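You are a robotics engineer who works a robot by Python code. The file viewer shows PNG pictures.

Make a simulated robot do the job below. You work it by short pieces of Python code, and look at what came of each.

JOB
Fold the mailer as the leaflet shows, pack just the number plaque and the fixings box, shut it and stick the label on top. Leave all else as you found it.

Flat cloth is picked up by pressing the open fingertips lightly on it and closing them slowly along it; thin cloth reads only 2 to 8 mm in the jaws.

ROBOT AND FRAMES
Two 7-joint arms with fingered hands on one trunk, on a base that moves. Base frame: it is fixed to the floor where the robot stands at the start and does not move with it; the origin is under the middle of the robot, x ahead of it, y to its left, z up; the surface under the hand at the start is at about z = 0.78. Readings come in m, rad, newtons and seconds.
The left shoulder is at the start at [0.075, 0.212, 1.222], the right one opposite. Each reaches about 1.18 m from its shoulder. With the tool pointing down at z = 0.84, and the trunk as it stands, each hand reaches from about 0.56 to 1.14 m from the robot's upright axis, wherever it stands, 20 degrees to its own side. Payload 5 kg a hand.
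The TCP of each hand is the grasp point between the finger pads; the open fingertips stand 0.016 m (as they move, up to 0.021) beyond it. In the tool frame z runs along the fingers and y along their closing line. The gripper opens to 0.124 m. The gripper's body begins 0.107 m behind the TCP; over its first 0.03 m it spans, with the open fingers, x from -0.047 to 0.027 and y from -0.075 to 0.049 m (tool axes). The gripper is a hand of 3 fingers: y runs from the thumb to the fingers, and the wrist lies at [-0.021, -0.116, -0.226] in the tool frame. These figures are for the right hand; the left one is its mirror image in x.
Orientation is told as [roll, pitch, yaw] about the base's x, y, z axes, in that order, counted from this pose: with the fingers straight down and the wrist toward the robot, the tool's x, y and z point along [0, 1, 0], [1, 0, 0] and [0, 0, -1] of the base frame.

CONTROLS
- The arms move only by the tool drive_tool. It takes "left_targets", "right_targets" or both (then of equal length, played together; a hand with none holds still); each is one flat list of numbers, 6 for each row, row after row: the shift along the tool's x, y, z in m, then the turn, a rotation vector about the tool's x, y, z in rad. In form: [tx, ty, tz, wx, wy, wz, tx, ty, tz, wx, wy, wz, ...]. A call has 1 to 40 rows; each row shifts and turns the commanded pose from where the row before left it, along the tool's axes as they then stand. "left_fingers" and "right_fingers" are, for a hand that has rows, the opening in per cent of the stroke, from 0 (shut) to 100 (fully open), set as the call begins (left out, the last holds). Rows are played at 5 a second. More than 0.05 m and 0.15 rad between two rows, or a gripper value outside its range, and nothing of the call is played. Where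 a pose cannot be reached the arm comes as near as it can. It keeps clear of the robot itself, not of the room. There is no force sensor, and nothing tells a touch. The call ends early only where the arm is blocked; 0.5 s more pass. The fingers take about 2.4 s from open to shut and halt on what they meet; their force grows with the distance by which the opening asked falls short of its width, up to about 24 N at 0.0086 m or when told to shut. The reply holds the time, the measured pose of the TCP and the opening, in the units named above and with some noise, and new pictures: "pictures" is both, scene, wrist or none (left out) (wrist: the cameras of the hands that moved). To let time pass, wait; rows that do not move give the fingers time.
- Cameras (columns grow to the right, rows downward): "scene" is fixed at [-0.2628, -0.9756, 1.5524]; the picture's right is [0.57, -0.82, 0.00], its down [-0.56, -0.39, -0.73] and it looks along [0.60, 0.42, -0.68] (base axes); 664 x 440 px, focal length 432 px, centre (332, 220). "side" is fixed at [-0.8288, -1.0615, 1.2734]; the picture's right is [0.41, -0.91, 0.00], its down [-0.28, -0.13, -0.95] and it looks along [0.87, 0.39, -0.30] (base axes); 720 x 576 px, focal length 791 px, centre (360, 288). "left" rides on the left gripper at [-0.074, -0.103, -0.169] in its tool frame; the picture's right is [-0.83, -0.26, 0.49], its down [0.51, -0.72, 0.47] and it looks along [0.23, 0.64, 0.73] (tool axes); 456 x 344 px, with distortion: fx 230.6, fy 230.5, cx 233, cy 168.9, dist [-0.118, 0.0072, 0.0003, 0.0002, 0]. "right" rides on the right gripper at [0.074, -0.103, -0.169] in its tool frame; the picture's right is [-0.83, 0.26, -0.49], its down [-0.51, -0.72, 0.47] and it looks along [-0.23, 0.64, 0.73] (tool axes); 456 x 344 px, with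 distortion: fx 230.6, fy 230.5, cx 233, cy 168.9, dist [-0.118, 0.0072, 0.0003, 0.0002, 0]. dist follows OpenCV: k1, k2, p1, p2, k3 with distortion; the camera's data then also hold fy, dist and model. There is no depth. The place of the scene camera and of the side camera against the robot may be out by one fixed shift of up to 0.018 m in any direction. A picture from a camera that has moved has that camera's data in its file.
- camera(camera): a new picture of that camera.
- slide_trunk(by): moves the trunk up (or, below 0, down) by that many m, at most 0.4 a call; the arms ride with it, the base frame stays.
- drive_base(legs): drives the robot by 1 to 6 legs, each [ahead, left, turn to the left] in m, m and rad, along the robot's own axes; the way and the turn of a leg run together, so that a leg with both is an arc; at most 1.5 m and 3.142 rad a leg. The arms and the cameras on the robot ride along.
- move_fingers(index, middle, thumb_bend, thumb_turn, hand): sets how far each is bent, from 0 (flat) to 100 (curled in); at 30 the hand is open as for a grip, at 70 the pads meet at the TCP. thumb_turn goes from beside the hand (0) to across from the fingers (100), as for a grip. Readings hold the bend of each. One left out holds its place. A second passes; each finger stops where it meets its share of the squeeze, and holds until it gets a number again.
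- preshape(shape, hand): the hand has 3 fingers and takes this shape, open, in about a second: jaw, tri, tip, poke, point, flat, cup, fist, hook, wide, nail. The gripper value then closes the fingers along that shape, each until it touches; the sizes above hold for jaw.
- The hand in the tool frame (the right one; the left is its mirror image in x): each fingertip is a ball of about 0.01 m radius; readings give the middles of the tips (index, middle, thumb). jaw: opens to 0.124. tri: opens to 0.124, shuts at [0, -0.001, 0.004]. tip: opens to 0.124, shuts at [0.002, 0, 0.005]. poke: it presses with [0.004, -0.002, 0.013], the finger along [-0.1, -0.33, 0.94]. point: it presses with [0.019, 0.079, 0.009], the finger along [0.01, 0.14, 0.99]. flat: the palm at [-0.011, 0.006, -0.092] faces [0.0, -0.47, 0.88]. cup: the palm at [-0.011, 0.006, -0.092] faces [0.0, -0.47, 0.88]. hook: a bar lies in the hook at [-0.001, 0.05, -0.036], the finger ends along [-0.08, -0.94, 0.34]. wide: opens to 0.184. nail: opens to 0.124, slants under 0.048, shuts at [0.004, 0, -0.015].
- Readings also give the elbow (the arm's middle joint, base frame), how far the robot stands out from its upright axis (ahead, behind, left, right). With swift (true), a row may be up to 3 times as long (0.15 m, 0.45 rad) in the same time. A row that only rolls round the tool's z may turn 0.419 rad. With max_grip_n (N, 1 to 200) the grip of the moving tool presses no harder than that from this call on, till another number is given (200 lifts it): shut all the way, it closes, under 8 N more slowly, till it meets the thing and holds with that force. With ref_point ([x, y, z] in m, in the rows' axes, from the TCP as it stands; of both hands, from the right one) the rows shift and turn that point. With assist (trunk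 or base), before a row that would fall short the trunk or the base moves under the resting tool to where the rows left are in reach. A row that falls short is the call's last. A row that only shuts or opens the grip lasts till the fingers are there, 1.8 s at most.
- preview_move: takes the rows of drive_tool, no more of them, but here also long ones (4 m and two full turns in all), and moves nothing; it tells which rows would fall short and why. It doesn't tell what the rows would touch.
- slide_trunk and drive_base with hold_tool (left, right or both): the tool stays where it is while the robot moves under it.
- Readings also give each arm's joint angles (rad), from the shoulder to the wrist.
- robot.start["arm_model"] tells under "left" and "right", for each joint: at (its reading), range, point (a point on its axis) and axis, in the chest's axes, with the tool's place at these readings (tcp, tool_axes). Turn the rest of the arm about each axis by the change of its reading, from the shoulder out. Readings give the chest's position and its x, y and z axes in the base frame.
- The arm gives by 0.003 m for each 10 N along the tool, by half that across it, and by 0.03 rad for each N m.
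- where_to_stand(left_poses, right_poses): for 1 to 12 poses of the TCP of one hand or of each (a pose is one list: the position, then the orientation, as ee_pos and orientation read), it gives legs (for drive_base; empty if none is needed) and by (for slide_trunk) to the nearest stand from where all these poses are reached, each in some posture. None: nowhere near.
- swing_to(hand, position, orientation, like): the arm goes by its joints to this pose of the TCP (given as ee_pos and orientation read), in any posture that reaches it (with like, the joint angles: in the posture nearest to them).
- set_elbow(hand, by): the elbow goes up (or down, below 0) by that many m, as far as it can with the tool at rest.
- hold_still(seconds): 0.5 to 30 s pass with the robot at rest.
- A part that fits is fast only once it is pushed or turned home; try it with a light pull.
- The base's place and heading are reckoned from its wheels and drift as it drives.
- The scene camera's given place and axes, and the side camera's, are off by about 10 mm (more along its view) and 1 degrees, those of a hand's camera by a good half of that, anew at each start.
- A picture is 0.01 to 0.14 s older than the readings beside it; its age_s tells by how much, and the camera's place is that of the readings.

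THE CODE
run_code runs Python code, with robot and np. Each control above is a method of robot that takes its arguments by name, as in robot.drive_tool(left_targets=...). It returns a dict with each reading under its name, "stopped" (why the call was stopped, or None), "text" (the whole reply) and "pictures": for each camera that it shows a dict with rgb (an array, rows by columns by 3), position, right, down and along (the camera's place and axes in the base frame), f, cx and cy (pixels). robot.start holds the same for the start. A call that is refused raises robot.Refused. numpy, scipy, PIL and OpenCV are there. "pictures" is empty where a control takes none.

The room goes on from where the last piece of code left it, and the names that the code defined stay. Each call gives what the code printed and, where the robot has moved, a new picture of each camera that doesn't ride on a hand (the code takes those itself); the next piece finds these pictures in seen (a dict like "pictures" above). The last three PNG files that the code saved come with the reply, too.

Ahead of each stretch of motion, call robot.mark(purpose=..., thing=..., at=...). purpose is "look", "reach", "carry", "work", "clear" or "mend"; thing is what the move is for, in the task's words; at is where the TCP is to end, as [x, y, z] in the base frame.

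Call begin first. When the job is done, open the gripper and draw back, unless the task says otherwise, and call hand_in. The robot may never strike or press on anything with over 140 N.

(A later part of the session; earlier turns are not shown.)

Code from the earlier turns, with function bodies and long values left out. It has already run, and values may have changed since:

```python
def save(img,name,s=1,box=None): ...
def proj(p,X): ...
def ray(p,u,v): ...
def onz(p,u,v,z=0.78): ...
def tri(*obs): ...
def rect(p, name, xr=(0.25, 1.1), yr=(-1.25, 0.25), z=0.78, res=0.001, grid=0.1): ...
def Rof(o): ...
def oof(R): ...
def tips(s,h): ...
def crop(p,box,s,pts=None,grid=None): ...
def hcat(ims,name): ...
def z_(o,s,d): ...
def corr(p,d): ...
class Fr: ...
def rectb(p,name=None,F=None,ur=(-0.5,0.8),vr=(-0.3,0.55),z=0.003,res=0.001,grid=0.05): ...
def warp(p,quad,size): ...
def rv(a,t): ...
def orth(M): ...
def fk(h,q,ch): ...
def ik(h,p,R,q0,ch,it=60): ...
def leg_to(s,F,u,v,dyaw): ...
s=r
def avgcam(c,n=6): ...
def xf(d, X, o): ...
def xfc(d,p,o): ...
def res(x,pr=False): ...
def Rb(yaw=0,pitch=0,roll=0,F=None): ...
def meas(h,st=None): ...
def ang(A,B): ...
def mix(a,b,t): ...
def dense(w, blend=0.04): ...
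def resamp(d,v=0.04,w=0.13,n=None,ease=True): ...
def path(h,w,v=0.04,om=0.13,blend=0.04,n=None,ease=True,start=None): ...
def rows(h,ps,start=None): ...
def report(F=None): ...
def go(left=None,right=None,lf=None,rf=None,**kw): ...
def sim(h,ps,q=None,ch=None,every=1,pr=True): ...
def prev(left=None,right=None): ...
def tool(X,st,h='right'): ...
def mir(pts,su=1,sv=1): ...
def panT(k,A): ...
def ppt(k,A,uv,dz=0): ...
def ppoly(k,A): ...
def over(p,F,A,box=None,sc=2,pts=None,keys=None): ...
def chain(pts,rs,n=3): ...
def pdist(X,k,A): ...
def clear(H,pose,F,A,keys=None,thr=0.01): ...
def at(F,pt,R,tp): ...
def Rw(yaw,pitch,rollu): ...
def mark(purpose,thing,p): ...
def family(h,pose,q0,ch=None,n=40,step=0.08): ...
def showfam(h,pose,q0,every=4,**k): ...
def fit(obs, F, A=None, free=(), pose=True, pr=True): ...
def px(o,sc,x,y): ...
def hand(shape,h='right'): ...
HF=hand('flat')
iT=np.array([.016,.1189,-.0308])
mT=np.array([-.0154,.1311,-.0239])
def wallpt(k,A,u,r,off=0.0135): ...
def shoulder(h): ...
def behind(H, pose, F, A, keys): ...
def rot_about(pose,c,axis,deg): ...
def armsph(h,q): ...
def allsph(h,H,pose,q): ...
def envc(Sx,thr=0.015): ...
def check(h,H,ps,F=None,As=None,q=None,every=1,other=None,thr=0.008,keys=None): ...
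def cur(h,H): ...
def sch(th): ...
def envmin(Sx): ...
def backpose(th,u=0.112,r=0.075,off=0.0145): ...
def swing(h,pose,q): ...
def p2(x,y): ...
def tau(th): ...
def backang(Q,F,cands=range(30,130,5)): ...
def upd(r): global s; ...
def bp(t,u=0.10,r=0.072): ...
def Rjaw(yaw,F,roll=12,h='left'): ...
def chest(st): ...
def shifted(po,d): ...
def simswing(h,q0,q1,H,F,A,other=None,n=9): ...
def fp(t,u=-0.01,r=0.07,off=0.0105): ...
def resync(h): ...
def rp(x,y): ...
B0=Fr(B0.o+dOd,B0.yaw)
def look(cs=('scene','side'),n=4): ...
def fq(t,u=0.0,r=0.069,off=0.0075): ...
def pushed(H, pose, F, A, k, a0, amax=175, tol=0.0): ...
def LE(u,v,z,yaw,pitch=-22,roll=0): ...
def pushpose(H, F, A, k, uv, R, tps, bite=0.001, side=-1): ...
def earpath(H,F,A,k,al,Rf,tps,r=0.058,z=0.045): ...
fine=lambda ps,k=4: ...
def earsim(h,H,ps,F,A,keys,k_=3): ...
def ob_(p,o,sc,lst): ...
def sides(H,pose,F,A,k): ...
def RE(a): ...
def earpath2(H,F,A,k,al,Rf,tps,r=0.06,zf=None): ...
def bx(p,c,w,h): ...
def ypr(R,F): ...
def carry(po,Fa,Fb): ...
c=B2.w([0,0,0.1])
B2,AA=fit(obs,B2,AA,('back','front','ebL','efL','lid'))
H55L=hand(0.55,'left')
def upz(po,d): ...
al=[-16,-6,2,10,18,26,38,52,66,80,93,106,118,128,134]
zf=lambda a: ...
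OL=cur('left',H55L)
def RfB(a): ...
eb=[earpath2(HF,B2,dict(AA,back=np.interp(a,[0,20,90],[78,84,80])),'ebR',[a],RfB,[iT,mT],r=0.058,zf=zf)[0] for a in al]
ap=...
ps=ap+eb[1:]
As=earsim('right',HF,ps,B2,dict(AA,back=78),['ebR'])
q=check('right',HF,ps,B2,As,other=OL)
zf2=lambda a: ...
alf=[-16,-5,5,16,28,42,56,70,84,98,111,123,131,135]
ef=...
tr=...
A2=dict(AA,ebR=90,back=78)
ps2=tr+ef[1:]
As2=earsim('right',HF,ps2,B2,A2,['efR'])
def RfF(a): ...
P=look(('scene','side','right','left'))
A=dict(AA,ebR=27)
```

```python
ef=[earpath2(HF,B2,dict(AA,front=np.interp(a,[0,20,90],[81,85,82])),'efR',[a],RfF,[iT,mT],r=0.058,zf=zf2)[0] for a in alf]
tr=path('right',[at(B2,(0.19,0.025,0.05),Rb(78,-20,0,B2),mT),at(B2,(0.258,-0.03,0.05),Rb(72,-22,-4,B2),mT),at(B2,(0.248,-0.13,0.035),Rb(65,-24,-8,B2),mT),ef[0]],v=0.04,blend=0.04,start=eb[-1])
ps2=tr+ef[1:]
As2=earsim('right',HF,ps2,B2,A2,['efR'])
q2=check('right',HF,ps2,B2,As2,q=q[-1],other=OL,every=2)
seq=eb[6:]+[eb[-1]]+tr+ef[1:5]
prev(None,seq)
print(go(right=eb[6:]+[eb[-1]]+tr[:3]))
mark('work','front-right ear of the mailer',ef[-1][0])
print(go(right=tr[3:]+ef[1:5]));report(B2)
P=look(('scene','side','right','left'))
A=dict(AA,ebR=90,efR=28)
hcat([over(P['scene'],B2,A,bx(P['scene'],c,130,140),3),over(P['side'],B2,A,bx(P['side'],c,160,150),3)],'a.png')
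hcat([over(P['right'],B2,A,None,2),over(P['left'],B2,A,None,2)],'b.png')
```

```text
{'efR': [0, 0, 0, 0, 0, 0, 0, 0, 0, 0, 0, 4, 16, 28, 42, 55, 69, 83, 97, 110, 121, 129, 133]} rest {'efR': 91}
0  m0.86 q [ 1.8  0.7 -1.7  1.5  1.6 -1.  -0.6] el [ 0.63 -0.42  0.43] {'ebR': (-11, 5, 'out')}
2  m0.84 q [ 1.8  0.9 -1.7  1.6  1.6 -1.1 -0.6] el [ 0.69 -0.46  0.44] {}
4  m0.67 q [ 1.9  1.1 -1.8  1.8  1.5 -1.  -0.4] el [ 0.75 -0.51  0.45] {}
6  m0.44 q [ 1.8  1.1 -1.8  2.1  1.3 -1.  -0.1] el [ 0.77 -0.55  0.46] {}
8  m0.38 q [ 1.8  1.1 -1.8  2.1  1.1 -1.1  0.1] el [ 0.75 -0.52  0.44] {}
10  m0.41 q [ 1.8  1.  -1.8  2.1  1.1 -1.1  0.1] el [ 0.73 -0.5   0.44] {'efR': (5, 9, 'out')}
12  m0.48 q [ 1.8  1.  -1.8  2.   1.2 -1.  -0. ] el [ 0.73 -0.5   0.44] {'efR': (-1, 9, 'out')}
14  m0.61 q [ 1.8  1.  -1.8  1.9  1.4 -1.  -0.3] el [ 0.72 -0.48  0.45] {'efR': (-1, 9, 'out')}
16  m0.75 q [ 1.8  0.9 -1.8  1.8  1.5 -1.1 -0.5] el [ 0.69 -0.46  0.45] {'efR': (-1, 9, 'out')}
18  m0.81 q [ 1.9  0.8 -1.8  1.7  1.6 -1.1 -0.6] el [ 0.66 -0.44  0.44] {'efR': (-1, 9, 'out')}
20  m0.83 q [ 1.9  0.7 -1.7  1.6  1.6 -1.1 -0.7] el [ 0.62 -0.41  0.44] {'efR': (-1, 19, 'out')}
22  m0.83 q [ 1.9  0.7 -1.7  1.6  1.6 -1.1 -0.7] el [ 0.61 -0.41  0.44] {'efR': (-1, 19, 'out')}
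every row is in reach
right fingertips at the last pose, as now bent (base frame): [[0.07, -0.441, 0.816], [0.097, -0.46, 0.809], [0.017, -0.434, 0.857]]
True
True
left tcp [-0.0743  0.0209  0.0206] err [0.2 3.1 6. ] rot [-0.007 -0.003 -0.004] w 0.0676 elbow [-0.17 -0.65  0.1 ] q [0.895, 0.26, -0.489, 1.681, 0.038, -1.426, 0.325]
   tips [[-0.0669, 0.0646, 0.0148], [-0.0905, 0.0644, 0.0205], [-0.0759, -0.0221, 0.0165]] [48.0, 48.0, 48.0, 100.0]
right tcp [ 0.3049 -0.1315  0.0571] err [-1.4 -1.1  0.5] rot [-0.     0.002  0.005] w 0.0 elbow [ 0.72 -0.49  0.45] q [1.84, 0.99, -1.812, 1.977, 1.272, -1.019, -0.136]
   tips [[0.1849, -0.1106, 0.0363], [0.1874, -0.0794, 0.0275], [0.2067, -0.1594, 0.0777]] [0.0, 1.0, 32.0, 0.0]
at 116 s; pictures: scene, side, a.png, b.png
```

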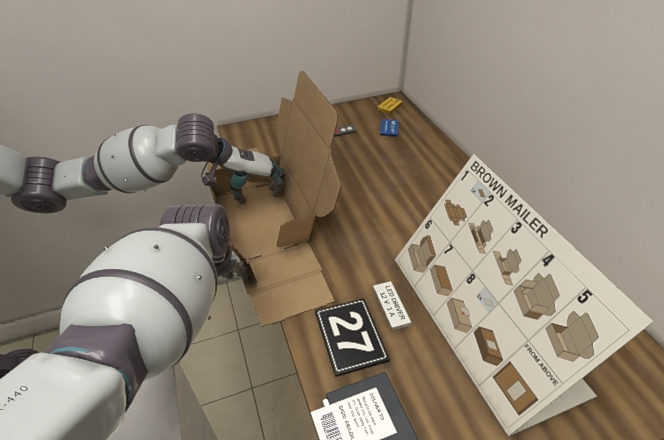

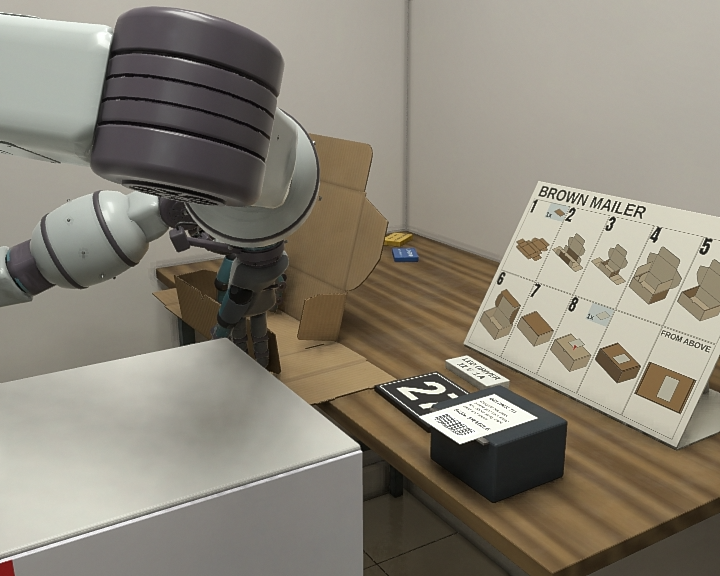

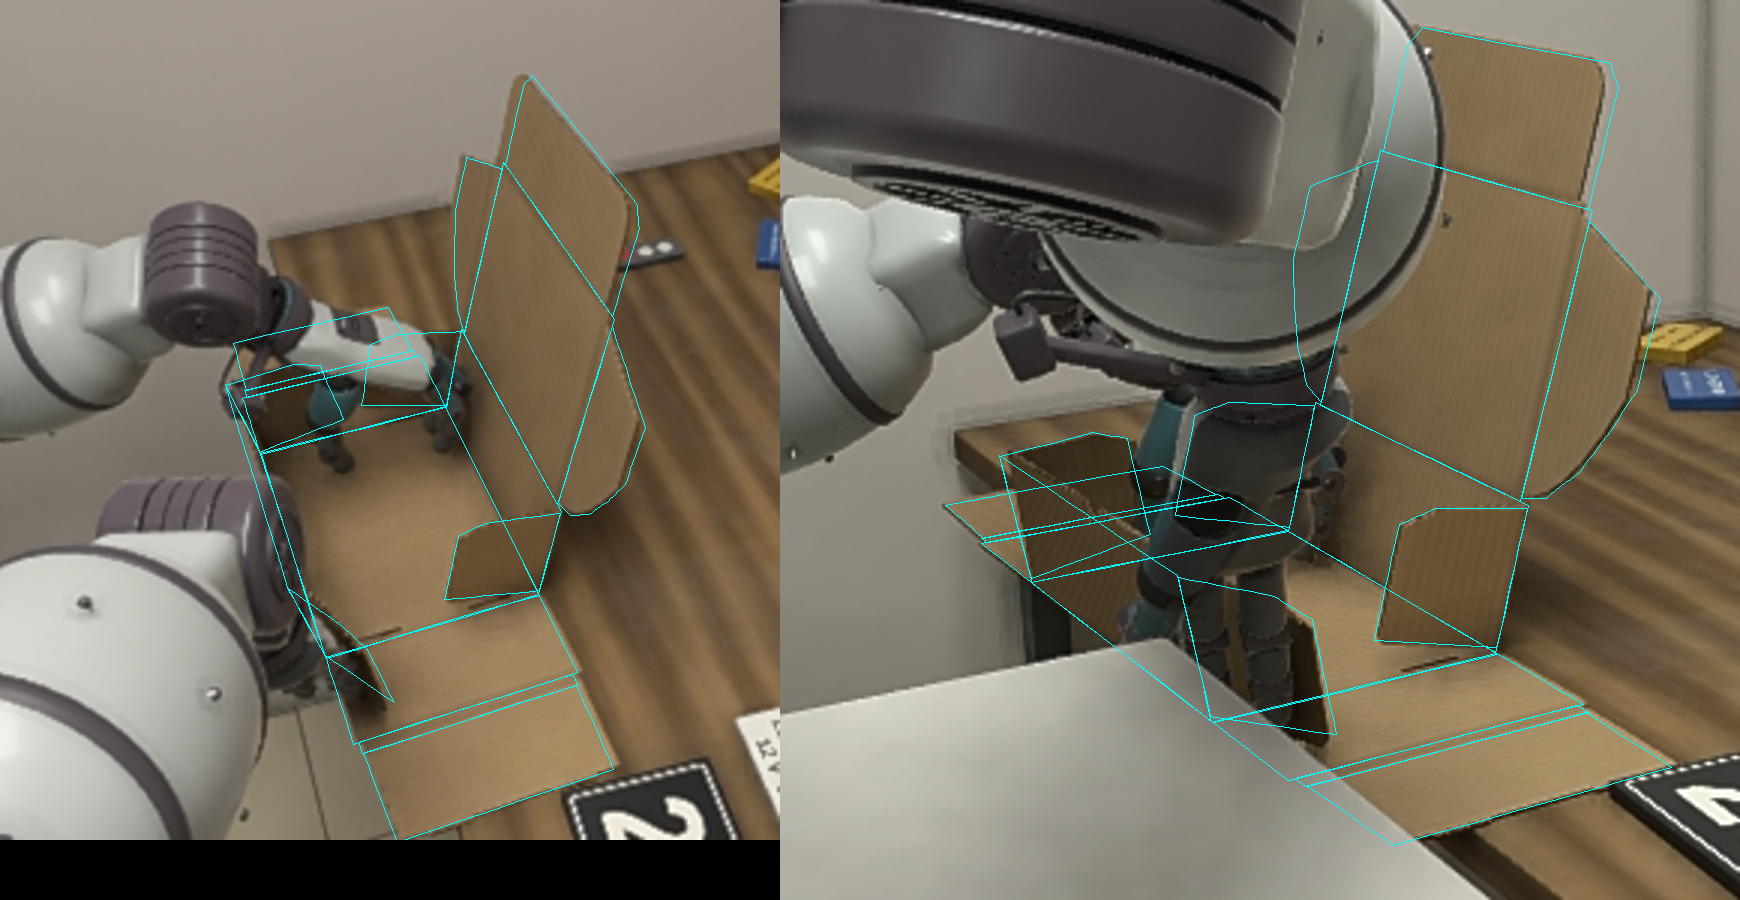

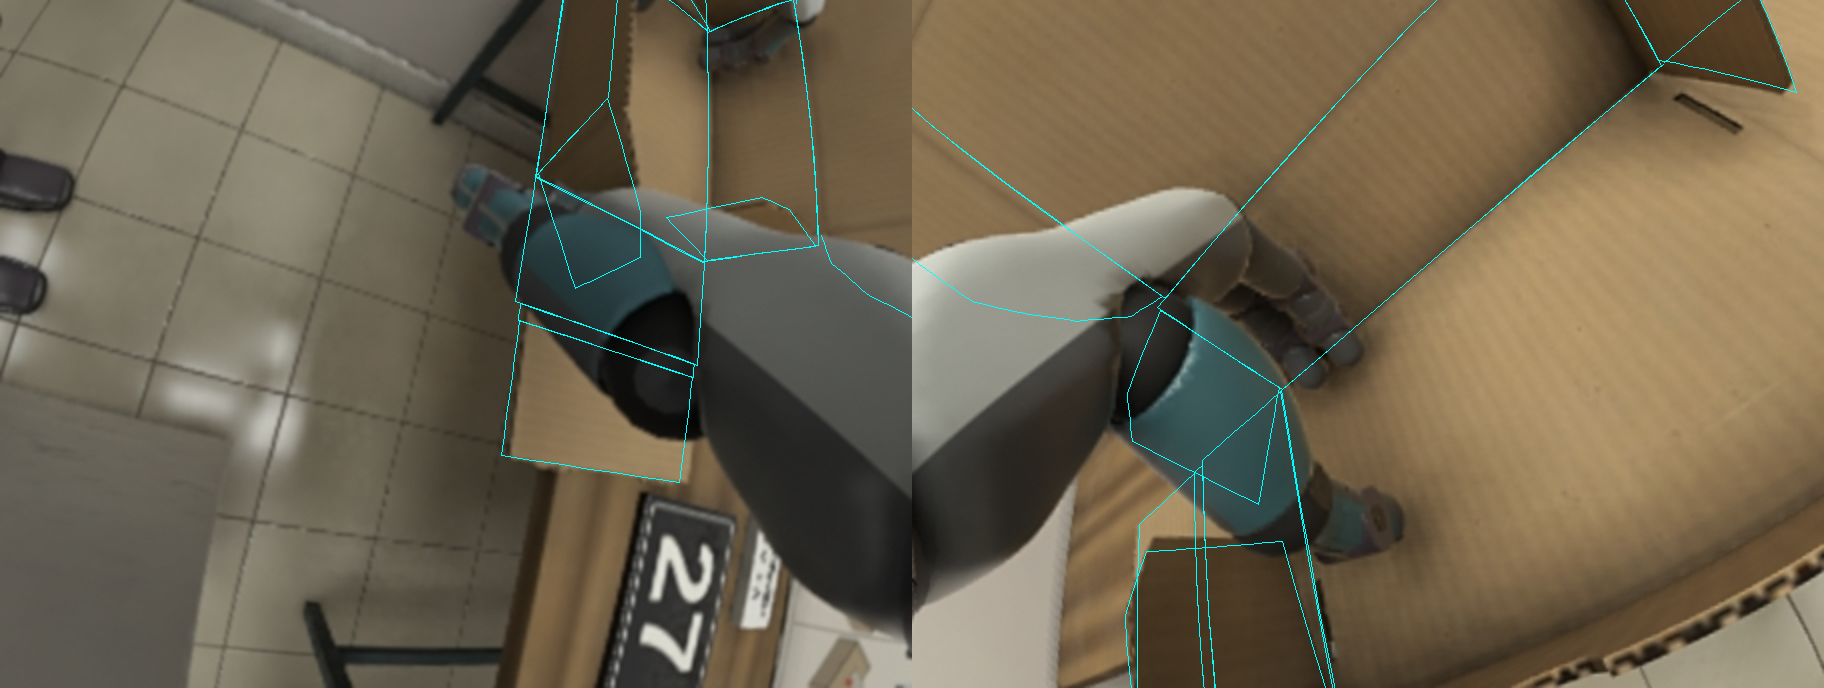

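```python
AA.update(ebR=90,back=77)
RLf=Rb(76,8,0,B2)
tr2=path('right',[at(B2,(0.17,-0.03,0.05),Rb(86,-18,0,B2),mT),at(B2,(0.27,-0.10,0.04),Rb(80,-4,0,B2),mT),at(B2,(0.293,-0.125,-0.033),RLf,mT),at(B2,(0.293,-0.10,-0.035),RLf,mT)],v=0.04,blend=0.035,start=ef[-1])
A=dict(AA,efR=90)
q=sim('right',ef[5:],pr=False)
und=[at(B2,(0.293,-0.08,-0.035),RLf,mT),at(B2,(0.293,-0.066,-0.035),RLf,mT)]
q3=check('right',HF,tr2+und,B2,A,q=q,other=OL)
print(envc(allsph('right',HF,und[-1],q3[-1]),0.06))
```

```text
0  m0.82 q [ 1.9  0.8 -1.7  1.6  1.6 -1.1 -0.7] el [ 0.64 -0.42  0.44] {'efR': (-10, 16, 'in')}
1  m0.83 q [ 1.8  0.8 -1.7  1.7  1.6 -1.1 -0.7] el [ 0.67 -0.45  0.44] {'efR': (2, 9, 'out')}
2  m0.80 q [ 1.8  0.9 -1.7  1.7  1.7 -1.  -0.7] el [ 0.71 -0.48  0.44] {}
3  m0.74 q [ 1.8  1.  -1.7  1.8  1.7 -0.9 -0.7] el [ 0.74 -0.51  0.43] {}
4  m0.70 q [ 1.7  1.1 -1.7  1.8  1.7 -0.9 -0.8] el [ 0.77 -0.55  0.43] {}
5  m0.68 q [ 1.7  1.2 -1.7  1.8  1.8 -0.8 -0.9] el [ 0.79 -0.58  0.43] {'cab': (10, 47)}
6  m0.70 q [ 1.6  1.2 -1.7  1.8  1.9 -0.7 -1.1] el [ 0.8  -0.6   0.42] {'cab': (-18, 47)}
7  m0.74 q [ 1.5  1.3 -1.7  1.8  2.1 -0.6 -1.2] el [ 0.8  -0.61  0.4 ] {'cab': (-18, 47)}
8  m0.62 q [ 1.4  1.2 -1.6  1.7  2.2 -0.5 -1.4] el [ 0.8  -0.62  0.39] {'cab': (-34, 49)}
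9  m0.61 q [ 1.4  1.2 -1.6  1.7  2.3 -0.6 -1.4] el [ 0.8  -0.61  0.38] {'cab': (-33, 50)}
10  m0.60 q [ 1.4  1.2 -1.6  1.6  2.3 -0.6 -1.4] el [ 0.79 -0.6   0.38] {'cab': (-34, 50), 'siR': (4, 5, 'out')}
11  m0.59 q [ 1.4  1.2 -1.6  1.6  2.3 -0.6 -1.4] el [ 0.78 -0.59  0.37] {'cab': (-36, 50), 'siR': (2, 4, 'out')}
{'table': (19, 9), 'disp': (28, 44), 'cab': (-36, 50)}
at 116 s; pictures: none, as the robot has not moved
```

```python
def envmin(Sx):
    o=envc(Sx,0.2);return o
res=[]
q0=q3[3]
for yw in (70,80,90,100):
  for pt in (-8,0,8,16):
    for rl in (-10,0,10,20,30):
        R=Rb(yw,pt,rl,B2);po=at(B2,(0.296,-0.066,-0.03),R,mT)
        qq,e=ik('right',*po,q0,chest(s),200)
        Sx=allsph('right',HF,po,qq);o=envc(Sx,0.2)
        d=B2.M.T@R@(mT-HF[6,:3]);sl=np.degrees(np.arctan2(-d[2],-d[0]))
        res.append((min(o['cab'][0],o['disp'][0]),yw,pt,rl,o['cab'],o['disp'],o['table'],round(sl),round(e,3),B0.l(fk('right',qq,chest(s))[2][3]).round(2).tolist()))
for r in sorted(res,reverse=True)[:25]: print(r)
```

```text
(41, 100, -8, 10, (60, 51), (41, 44), (8, 4), 62, np.float64(0.0), [0.71, -0.49, 0.39])
(40, 100, -8, 0, (49, 51), (40, 44), (14, 4), 61, np.float64(0.0), [0.74, -0.52, 0.39])
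(39, 90, -8, 0, (39, 50), (39, 44), (18, 5), 61, np.float64(0.0), [0.76, -0.54, 0.4])
(38, 100, -8, 20, (73, 51), (38, 44), (3, 4), 62, np.float64(0.0), [0.68, -0.47, 0.38])
(37, 100, -8, -10, (37, 50), (37, 44), (19, 5), 60, np.float64(0.0), [0.76, -0.54, 0.4])
(35, 90, -8, 10, (47, 51), (35, 44), (12, 4), 61, np.float64(0.0), [0.74, -0.52, 0.4])
(35, 80, -8, 10, (35, 50), (37, 44), (16, 5), 60, np.float64(0.0), [0.76, -0.54, 0.4])
(34, 100, -8, 30, (86, 51), (34, 44), (-3, 4), 61, np.float64(0.0), [0.65, -0.45, 0.37])
(29, 90, -8, 20, (53, 51), (29, 44), (7, 4), 60, np.float64(0.0), [0.71, -0.49, 0.39])
(27, 90, -8, -10, (27, 50), (46, 44), (19, 9), 61, np.float64(0.0), [0.77, -0.56, 0.41])
(25, 80, -8, 20, (39, 51), (25, 44), (11, 4), 58, np.float64(0.0), [0.74, -0.52, 0.39])
(25, 70, -8, 20, (25, 50), (32, 44), (15, 4), 57, np.float64(0.0), [0.76, -0.55, 0.4])
(22, 80, -8, 0, (22, 47), (51, 44), (19, 9), 62, np.float64(0.0), [0.77, -0.56, 0.41])
(21, 90, -8, 30, (62, 51), (21, 44), (1, 4), 57, np.float64(0.0), [0.69, -0.47, 0.38])
(16, 70, -8, 10, (16, 47), (52, 44), (18, 6), 60, np.float64(0.0), [0.78, -0.56, 0.41])
(13, 80, -8, 30, (40, 51), (13, 44), (6, 4), 54, np.float64(0.0), [0.72, -0.5, 0.38])
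(11, 70, -8, 30, (25, 51), (11, 44), (10, 4), 52, np.float64(0.0), [0.75, -0.53, 0.39])
(7, 100, 0, 10, (40, 51), (7, 44), (6, 3), 54, np.float64(0.0), [0.71, -0.49, 0.37])
(7, 80, 0, 10, (9, 50), (7, 44), (17, 4), 52, np.float64(0.0), [0.76, -0.55, 0.38])
(6, 100, 0, 20, (57, 51), (6, 44), (0, 3), 54, np.float64(0.0), [0.67, -0.47, 0.36])
(6, 100, 0, 0, (25, 51), (6, 44), (12, 4), 53, np.float64(0.0), [0.73, -0.52, 0.37])
(6, 90, 0, 0, (14, 50), (6, 44), (17, 4), 53, np.float64(0.0), [0.76, -0.55, 0.38])
(5, 100, 0, 30, (68, 52), (5, 45), (-6, 3), 53, np.float64(0.0), [0.64, -0.45, 0.35])
(3, 100, 0, -10, (13, 51), (3, 44), (18, 4), 52, np.float64(0.0), [0.75, -0.55, 0.37])
(1, 90, 0, 10, (21, 51), (1, 44), (12, 4), 53, np.float64(0.0), [0.74, -0.52, 0.38])
at 116 s; pictures: none, as the robot has not moved
```

```python
RLf=Rb(90,-7,0,B2)
tr2=path('right',[at(B2,(0.17,-0.025,0.05),Rb(90,-20,0,B2),mT),at(B2,(0.30,-0.06,0.04),Rb(90,-12,0,B2),mT),at(B2,(0.352,-0.066,0.022),RLf,mT)],v=0.04,blend=0.035,start=ef[-1])
q3=check('right',HF,tr2,B2,A,q=q,other=OL)
prev(None,ef[5:]+[ef[-1]]+tr2)
print(go(right=ef[5:]+[ef[-1]]+tr2[:2]))
mark('reach','right side flap of the mailer',tr2[-1][0])
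print(go(right=tr2[2:]));report(B2)
P=look(('scene','side','right','left'))
AA['efR']=90;A=dict(AA)
hcat([over(P['scene'],B2,A,bx(P['scene'],c,130,140),3),over(P['side'],B2,A,bx(P['side'],c,160,150),3)],'a.png')
hcat([over(P['right'],B2,A,None,2),over(P['left'],B2,A,None,2)],'b.png')
```

```text
0  m0.82 q [ 1.9  0.7 -1.7  1.6  1.6 -1.1 -0.7] el [ 0.63 -0.42  0.44] {'efR': (-10, 16, 'in')}
1  m0.82 q [ 1.8  0.8 -1.7  1.6  1.7 -1.1 -0.7] el [ 0.66 -0.44  0.44] {'efR': (1, 9, 'out')}
2  m0.83 q [ 1.8  0.9 -1.7  1.6  1.7 -1.1 -0.8] el [ 0.69 -0.46  0.44] {}
3  m0.84 q [ 1.8  1.  -1.7  1.7  1.7 -1.  -0.9] el [ 0.72 -0.48  0.44] {}
4  m0.85 q [ 1.8  1.  -1.7  1.7  1.8 -1.  -0.9] el [ 0.74 -0.51  0.44] {}
5  m0.85 q [ 1.8  1.1 -1.7  1.7  1.8 -1.  -1. ] el [ 0.76 -0.53  0.44] {}
6  m0.88 q [ 1.7  1.1 -1.7  1.6  1.9 -1.  -1.2] el [ 0.77 -0.55  0.43] {}
7  m0.89 q [ 1.7  1.2 -1.7  1.6  2.  -1.  -1.3] el [ 0.78 -0.56  0.43] {}
8  m0.87 q [ 1.7  1.2 -1.7  1.6  2.  -1.  -1.3] el [ 0.78 -0.57  0.43] {}
every row is in reach
right fingertips at the last pose, as now bent (base frame): [[-0.015, -0.597, 0.809], [0.015, -0.606, 0.799], [-0.07, -0.617, 0.843]]
True
True
left tcp [-0.0745  0.0207  0.0205] err [-0.1  2.9  5.9] rot [-0.005 -0.002 -0.004] w 0.0681 elbow [-0.17 -0.65  0.1 ] q [0.899, 0.262, -0.489, 1.684, 0.04, -1.428, 0.323]
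   tips [[-0.0667, 0.064, 0.0154], [-0.0907, 0.0642, 0.0205], [-0.0756, -0.0258, 0.0168]] [48.0, 48.0, 48.0, 100.0]
right tcp [ 0.4853 -0.0836  0.0147] err [ 0.3 -2.2  0.4] rot [0.002 0.003 0.001] w 0.1192 elbow [ 0.79 -0.57  0.42] q [1.651, 1.183, -1.646, 1.569, 1.99, -0.983, -1.325]
   tips [[0.3643, -0.0997, 0.0313], [0.3521, -0.0674, 0.0235], [0.41, -0.1359, 0.064]] [0.0, 0.0, 32.0, 0.0]
at 121 s; pictures: scene, side, a.png, b.png
```

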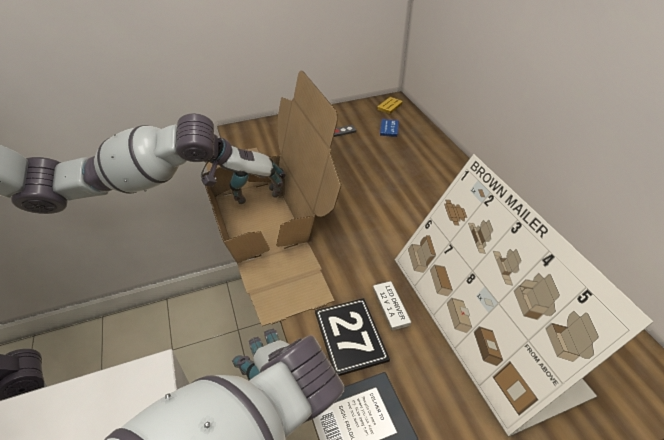

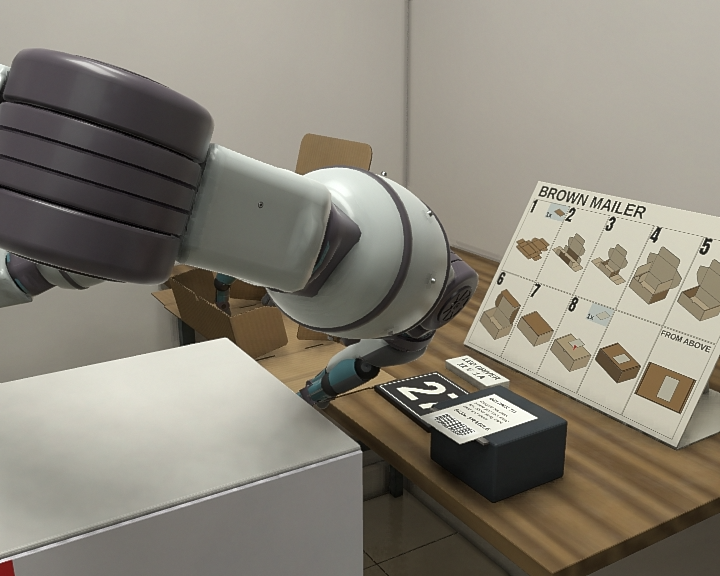

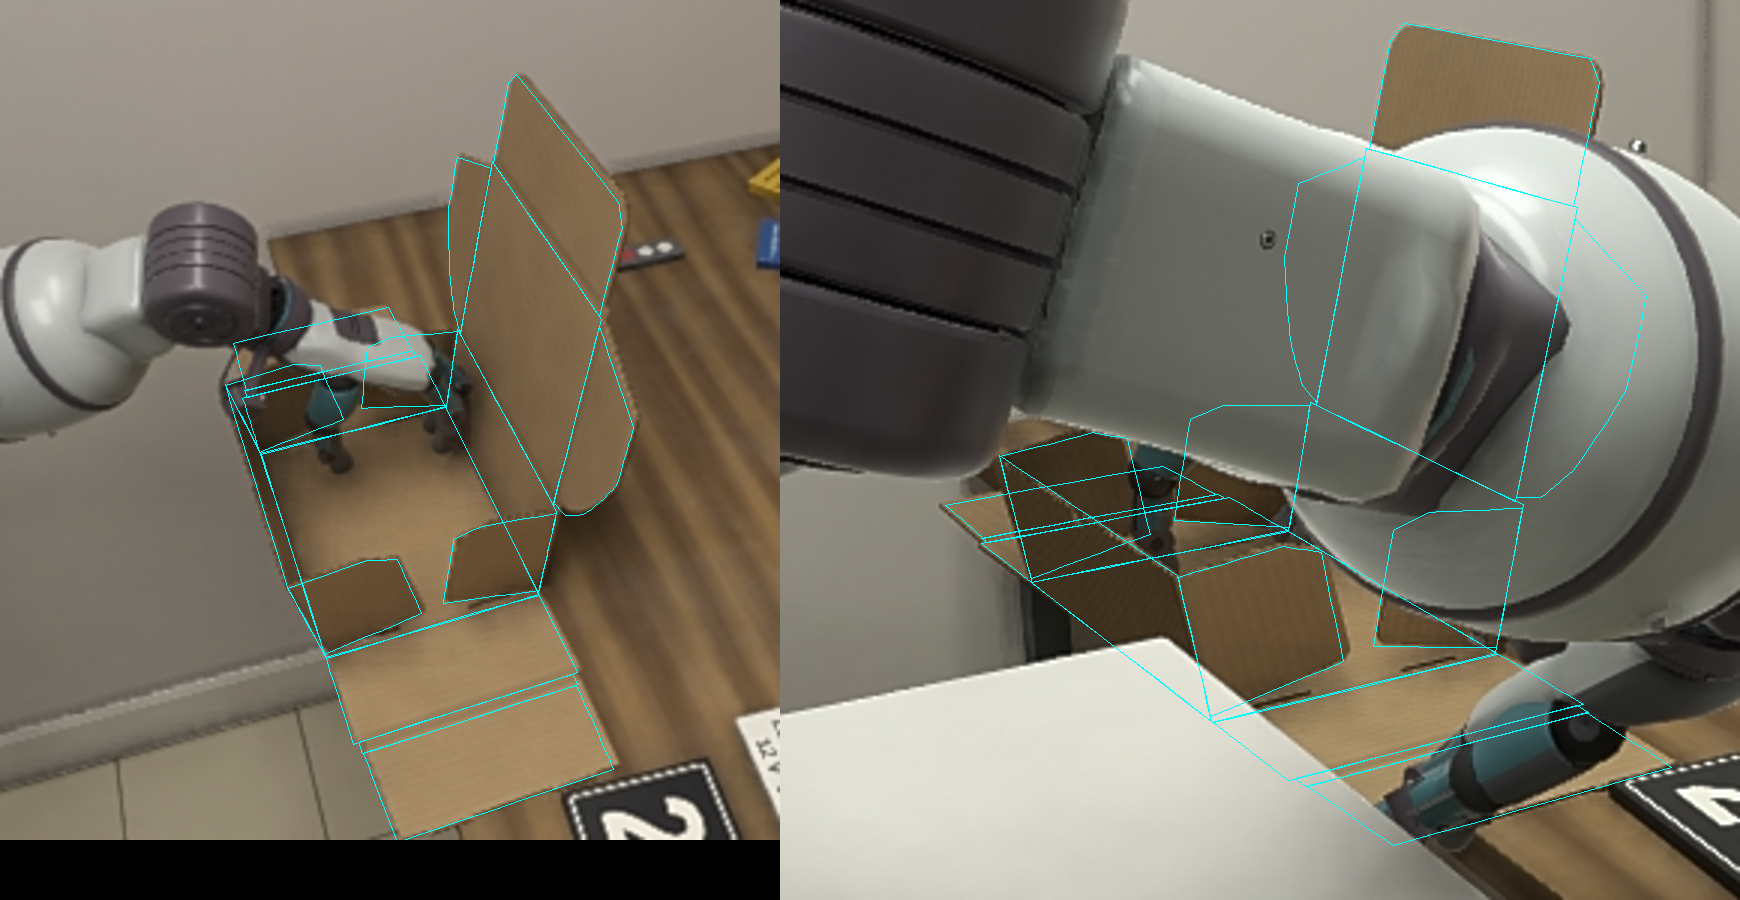

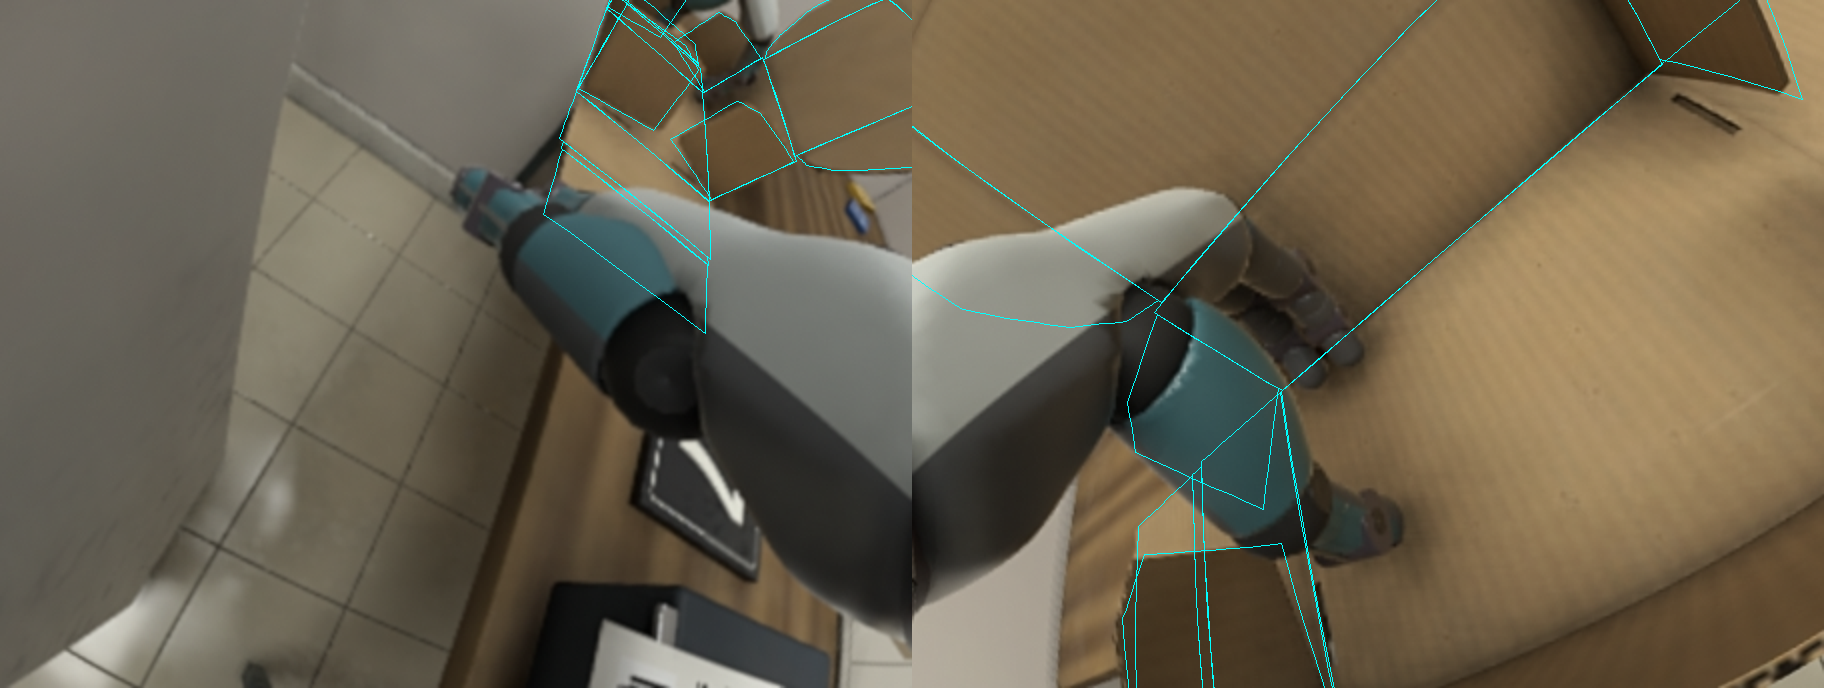

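```python
crop(P['scene'],(200,160,360,345),6).save('a.png')
crop(P['side'],(140,255,350,400),5).save('b.png')
crop(P['right'],(260,0,420,130),6).save('c.png')
```

```text
at 121 s; pictures: a.png, b.png, c.png
```

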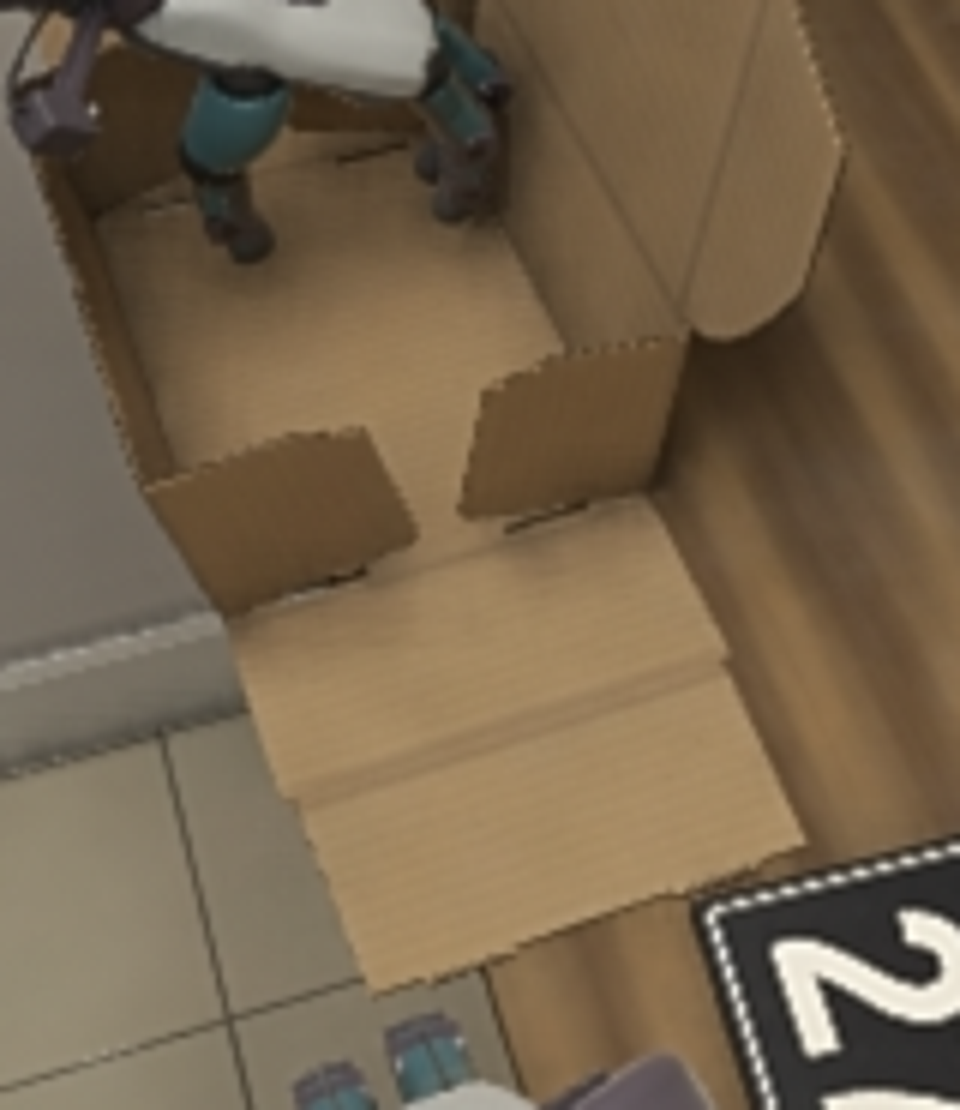

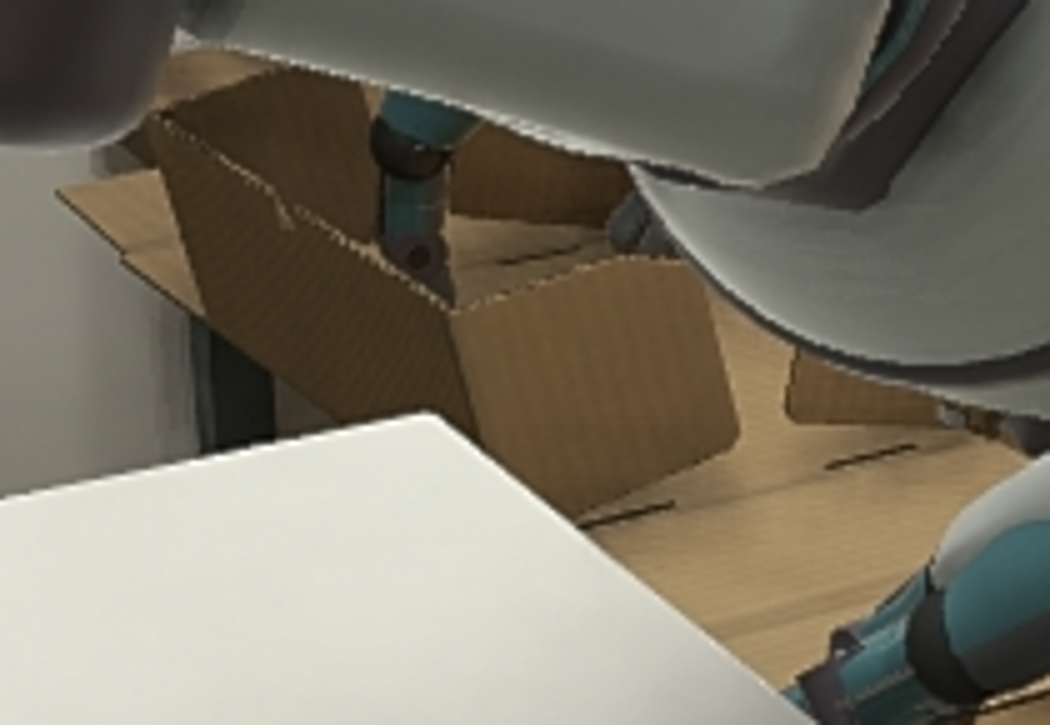

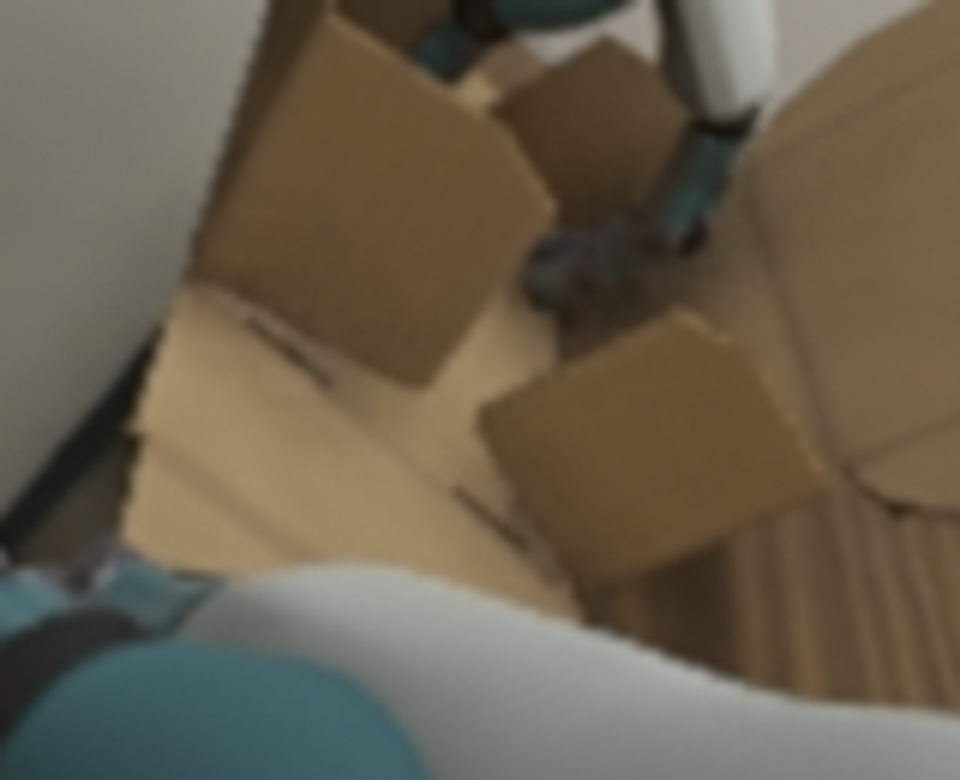

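```python
obs=ob_(P['scene'],(200,160),6,[('siR',(0.313,0.08),804,843),('siR',(0.313,-0.08),373,994),('soR',(0.22,0.088),728,657),('soR',(0.22,-0.088),286,798),('back',(0.13,0.175),686,328),('base',(0.131,0.088),652,492),('base',(0.131,-0.088),230,620),('front',(0.13,-0.174),146,488),('efR',(0.211,-0.091),419,540),('ebR',(0.211,0.091),457,519)])
obs+=ob_(P['side'],(140,255),5,[('siL',(-0.313,-0.08),55,190),('front',(-0.13,-0.174),158,116),('front',(0.13,-0.174),452,312),('ebR',(0.211,0.091),783,420),('efR',(0.211,-0.091),741,443)])
obs+=ob_(P['right'],(260,0),6,[('base',(0.131,-0.088),188,283),('soR',(0.22,-0.088),127,430),('efR',(0.211,-0.091),425,392),('ebR',(0.211,0.091),475,410),('front',(0.13,-0.174),330,12)])
B2,AA=fit(obs,B2,AA,('back','front','ebR','efR'))
report(B2)
print('table edge in B2 at u=.31:',B2.l(B0.w([0.34,-0.189,0])), B2.l(onz(P['scene'],px((200,160),6,487,968),0.78)) if True else '')
```

```text
res [[0.4, -0.1], [0.8, -0.2], [0.7, -0.8], [0.0, -0.1], [0.7, 0.5], [-0.1, 0.8], [-0.3, 1.0], [-0.2, 0.1], [-0.0, -0.2], [0.7, -1.4], [1.5, 0.3], [-1.7, -1.2], [0.4, -0.5], [-0.0, -0.2], [-0.3, 0.2], [-1.3, -0.6], [1.1, -1.2], [-2.1, 0.4], [-2.0, 1.2], [-0.7, -0.1]] 
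frame [ 0.0275 -0.1596  0.    ] yaw 2.47 {'back': 76.4, 'front': 78.5, 'ebR': 91.3, 'efL': 89.8, 'ebL': 86.9, 'soL': 0.0, 'lid': -1.7, 'efR': 87.7}
left tcp [-0.0721  0.0191  0.0205] err [-0.1  2.9  5.9] rot [-0.005 -0.002 -0.004] w 0.0681 elbow [-0.17 -0.65  0.1 ] q [0.899, 0.262, -0.489, 1.684, 0.04, -1.428, 0.323]
   tips [[-0.0638, 0.0623, 0.0154], [-0.0878, 0.0627, 0.0205], [-0.0736, -0.0274, 0.0168]] [48.0, 48.0, 48.0, 100.0]
right tcp [ 0.4866 -0.091   0.0147] err [ 0.2 -2.2  0.4] rot [0.002 0.003 0.001] w 0.1192 elbow [ 0.79 -0.57  0.42] q [1.651, 1.183, -1.646, 1.569, 1.99, -0.983, -1.325]
   tips [[0.3655, -0.1058, 0.0313], [0.3536, -0.0735, 0.0235], [0.4108, -0.1425, 0.064]] [0.0, 0.0, 32.0, 0.0]
Traceback (most recent call last):
  File "code89", line 6, in <module>
    print('table edge in B2 at u=.31:',B2.l(B0.w([0.34,-0.189,0])), B2.l(onz(P['scene'],px((200,160),6,487,968),0.78)) if True else '')
                                                                         ~~~^^^^^^^^^^^^^^^^^^^^^^^^^^^^^^^^^^^^^^^^^
  File "code2", line 22, in onz
    d=ray(p,u,v); o=np.asarray(p['position']); return o+d*(z-o[2])/d[2]
  File "code2", line 19, in ray
    d=x*np.asarray(p['right'])+y*np.asarray(p['down'])+np.asarray(p['along'])
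      ~^~~~~~~~~~~~~~~~~~~~~~~
ValueError: operands could not be broadcast together with shapes (2,) (3,)
at 121 s; pictures: none, as the robot has not moved
```

```python
print(B2.l(B0.w([0.34,-0.189,0])), B2.l(onz(P['scene'],*px((200,160),6,487,968),0.78)))
def flappose(H,F,A,sd,R,tp,r,v,bite=0.001,keys=None):
    # tip at flat distance r from the base crease, under the flap, first sphere touching
    g=1 if sd=='R' else -1;k='si'+sd
    Rk,t=panT(k,A);n=F.d(Rk[:,2]);po=(F.w(ppt(k,A,(g*(0.132+r),v)))-n*0.010-R@tp,R)
    for i in range(80):
        X=F.l(po[0]+H[:,:3]@R.T);c=min((pdist(X,kk,A)[0]-H[:,3]).min() for kk in (keys or [k,'so'+sd]))
        if c>-bite-0.0004: break
        po=(po[0]-n*0.0008,R)
    return po
th=[0,4,10,18,28,39,50,61,72,82,89,92]
def Rl(t): return Rb(90,np.interp(t,[0,10,40,90],[-7,-3,12,26]),0,B2)
rr=lambda t: np.interp(t,[0,10,30,60,90],[0.176,0.172,0.165,0.160,0.158])
vv=lambda t: np.interp(t,[0,15,75],[-0.066,-0.064,0.014])
lf=[flappose(HF,B2,dict(AA,soR=t),'R',Rl(t),mT,rr(t),vv(t)) for t in th]
for t,po in zip(th,lf): print(t,B2.l(po[0]+po[1]@mT).round(3))
RLf=Rl(0)
dn=path('right',[at(B2,(0.337,-0.067,-0.004),RLf,mT),at(B2,(0.318,-0.066,-0.036),RLf,mT),at(B2,(0.309,-0.066,-0.036),RLf,mT)],v=0.022,blend=0.008)
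As=[AA]*len(dn)+[dict(AA,soR=t) for t in th]
q=check('right',HF,dn+lf,B2,As,other=OL,thr=0.012)
print(envc(allsph('right',HF,dn[-1],q[len(dn)-1]),0.06))
```

```text
[ 0.31096547 -0.04283631  0.        ] [ 0.31629957 -0.04197751  0.        ]
0 [ 0.308 -0.066 -0.026]
4 [ 0.308 -0.065 -0.013]
10 [ 0.306 -0.065  0.007]
18 [ 0.3   -0.06   0.034]
28 [ 0.287 -0.047  0.064]
39 [ 0.267 -0.033  0.096]
50 [ 0.245 -0.019  0.119]
61 [ 0.22  -0.004  0.137]
72 [0.192 0.01  0.151]
82 [0.166 0.014 0.158]
89 [0.146 0.014 0.161]
92 [0.139 0.014 0.161]
0  m0.88 q [ 1.6  1.2 -1.7  1.6  2.  -1.  -1.3] el [ 0.78 -0.56  0.42] {}
1  m0.88 q [ 1.6  1.1 -1.7  1.5  2.  -1.  -1.3] el [ 0.77 -0.55  0.41] {'table': (12, 8)}
2  m0.88 q [ 1.6  1.1 -1.7  1.5  2.  -0.9 -1.3] el [ 0.77 -0.55  0.4 ] {'table': (11, 6), 'siR': (12, 7, 'out')}
3  m0.89 q [ 1.6  1.1 -1.7  1.5  2.  -0.9 -1.3] el [ 0.76 -0.54  0.39] {'table': (11, 4), 'siR': (11, 6, 'out')}
4  m0.89 q [ 1.6  1.1 -1.7  1.5  2.  -0.9 -1.3] el [ 0.76 -0.54  0.39] {'table': (11, 4), 'siR': (5, 5, 'out')}
5  m0.89 q [ 1.6  1.1 -1.7  1.5  2.  -0.9 -1.3] el [ 0.76 -0.54  0.4 ] {'table': (11, 5), 'siR': (-1, 6, 'out')}
6  m0.87 q [ 1.6  1.1 -1.7  1.5  2.  -0.9 -1.3] el [ 0.76 -0.54  0.4 ] {'table': (12, 6), 'siR': (-1, 6, 'out')}
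7  m0.82 q [ 1.6  1.1 -1.6  1.5  2.  -0.9 -1.4] el [ 0.77 -0.55  0.4 ] {'table': (13, 9), 'siR': (-1, 6, 'out')}
8  m0.74 q [ 1.6  1.1 -1.6  1.5  2.1 -0.9 -1.4] el [ 0.77 -0.55  0.4 ] {'siR': (-1, 6, 'out')}
9  m0.64 q [ 1.6  1.1 -1.6  1.5  2.2 -1.  -1.5] el [ 0.76 -0.55  0.4 ] {'siR': (-1, 6, 'out')}
10  m0.54 q [ 1.6  1.1 -1.5  1.5  2.3 -1.  -1.5] el [ 0.76 -0.54  0.39] {'siR': (-1, 6, 'out')}
11  m0.50 q [ 1.6  1.  -1.5  1.4  2.4 -1.  -1.5] el [ 0.75 -0.53  0.39] {'siR': (-1, 9, 'out')}
12  m0.46 q [ 1.6  1.  -1.5  1.4  2.4 -1.  -1.5] el [ 0.73 -0.51  0.38] {'siR': (-1, 9, 'out')}
13  m0.42 q [ 1.6  1.  -1.4  1.4  2.4 -1.  -1.5] el [ 0.72 -0.5   0.37] {'siR': (-1, 9, 'out')}
14  m0.39 q [ 1.5  0.9 -1.4  1.4  2.5 -1.  -1.5] el [ 0.7  -0.49  0.36] {'siR': (-1, 9, 'out')}
15  m0.37 q [ 1.5  0.9 -1.4  1.4  2.5 -1.  -1.6] el [ 0.7  -0.49  0.36] {'siR': (-1, 9, 'out')}
16  m0.37 q [ 1.5  0.9 -1.4  1.4  2.5 -0.9 -1.6] el [ 0.69 -0.49  0.35] {'siR': (-1, 9, 'out')}
{'table': (11, 4), 'disp': (23, 44), 'cab': (34, 50)}
at 121 s; pictures: none, as the robot has not moved
```

```python
prev(None,dn+lf)
mark('work','right side wall of the mailer',lf[-1][0])
print(go(right=dn+lf[:5]));report(B2)
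P=look(('scene','side','right','left'),2)
A=dict(AA,soR=28)
hcat([over(P['scene'],B2,A,bx(P['scene'],c,130,170),3),over(P['right'],B2,A,None,2)],'a.png')
```

```text
every row is in reach
right fingertips at the last pose, as now bent (base frame): [[0.169, -0.462, 0.942], [0.203, -0.467, 0.941], [0.109, -0.492, 0.945]]
True
left tcp [-0.0722  0.0191  0.0205] err [-0.1  2.9  5.9] rot [-0.007 -0.002 -0.004] w 0.0669 elbow [-0.17 -0.65  0.1 ] q [0.895, 0.262, -0.489, 1.679, 0.04, -1.424, 0.323]
   tips [[-0.0639, 0.0623, 0.0153], [-0.0879, 0.0627, 0.0204], [-0.0736, -0.0247, 0.016]] [48.0, 48.0, 49.0, 100.0]
right tcp [ 0.4163 -0.0628  0.0268] err [ 1.3 -0.3  0.1] rot [ 0.001 -0.002  0.002] w 0.1192 elbow [ 0.76 -0.55  0.4 ] q [1.573, 1.101, -1.55, 1.482, 2.22, -0.981, -1.47]
   tips [[0.3019, -0.0791, 0.0697], [0.2908, -0.0476, 0.0599], [0.3538, -0.1152, 0.0915]] [0.0, 2.0, 32.0, 0.0]
at 123 s; pictures: scene, side, a.png
```

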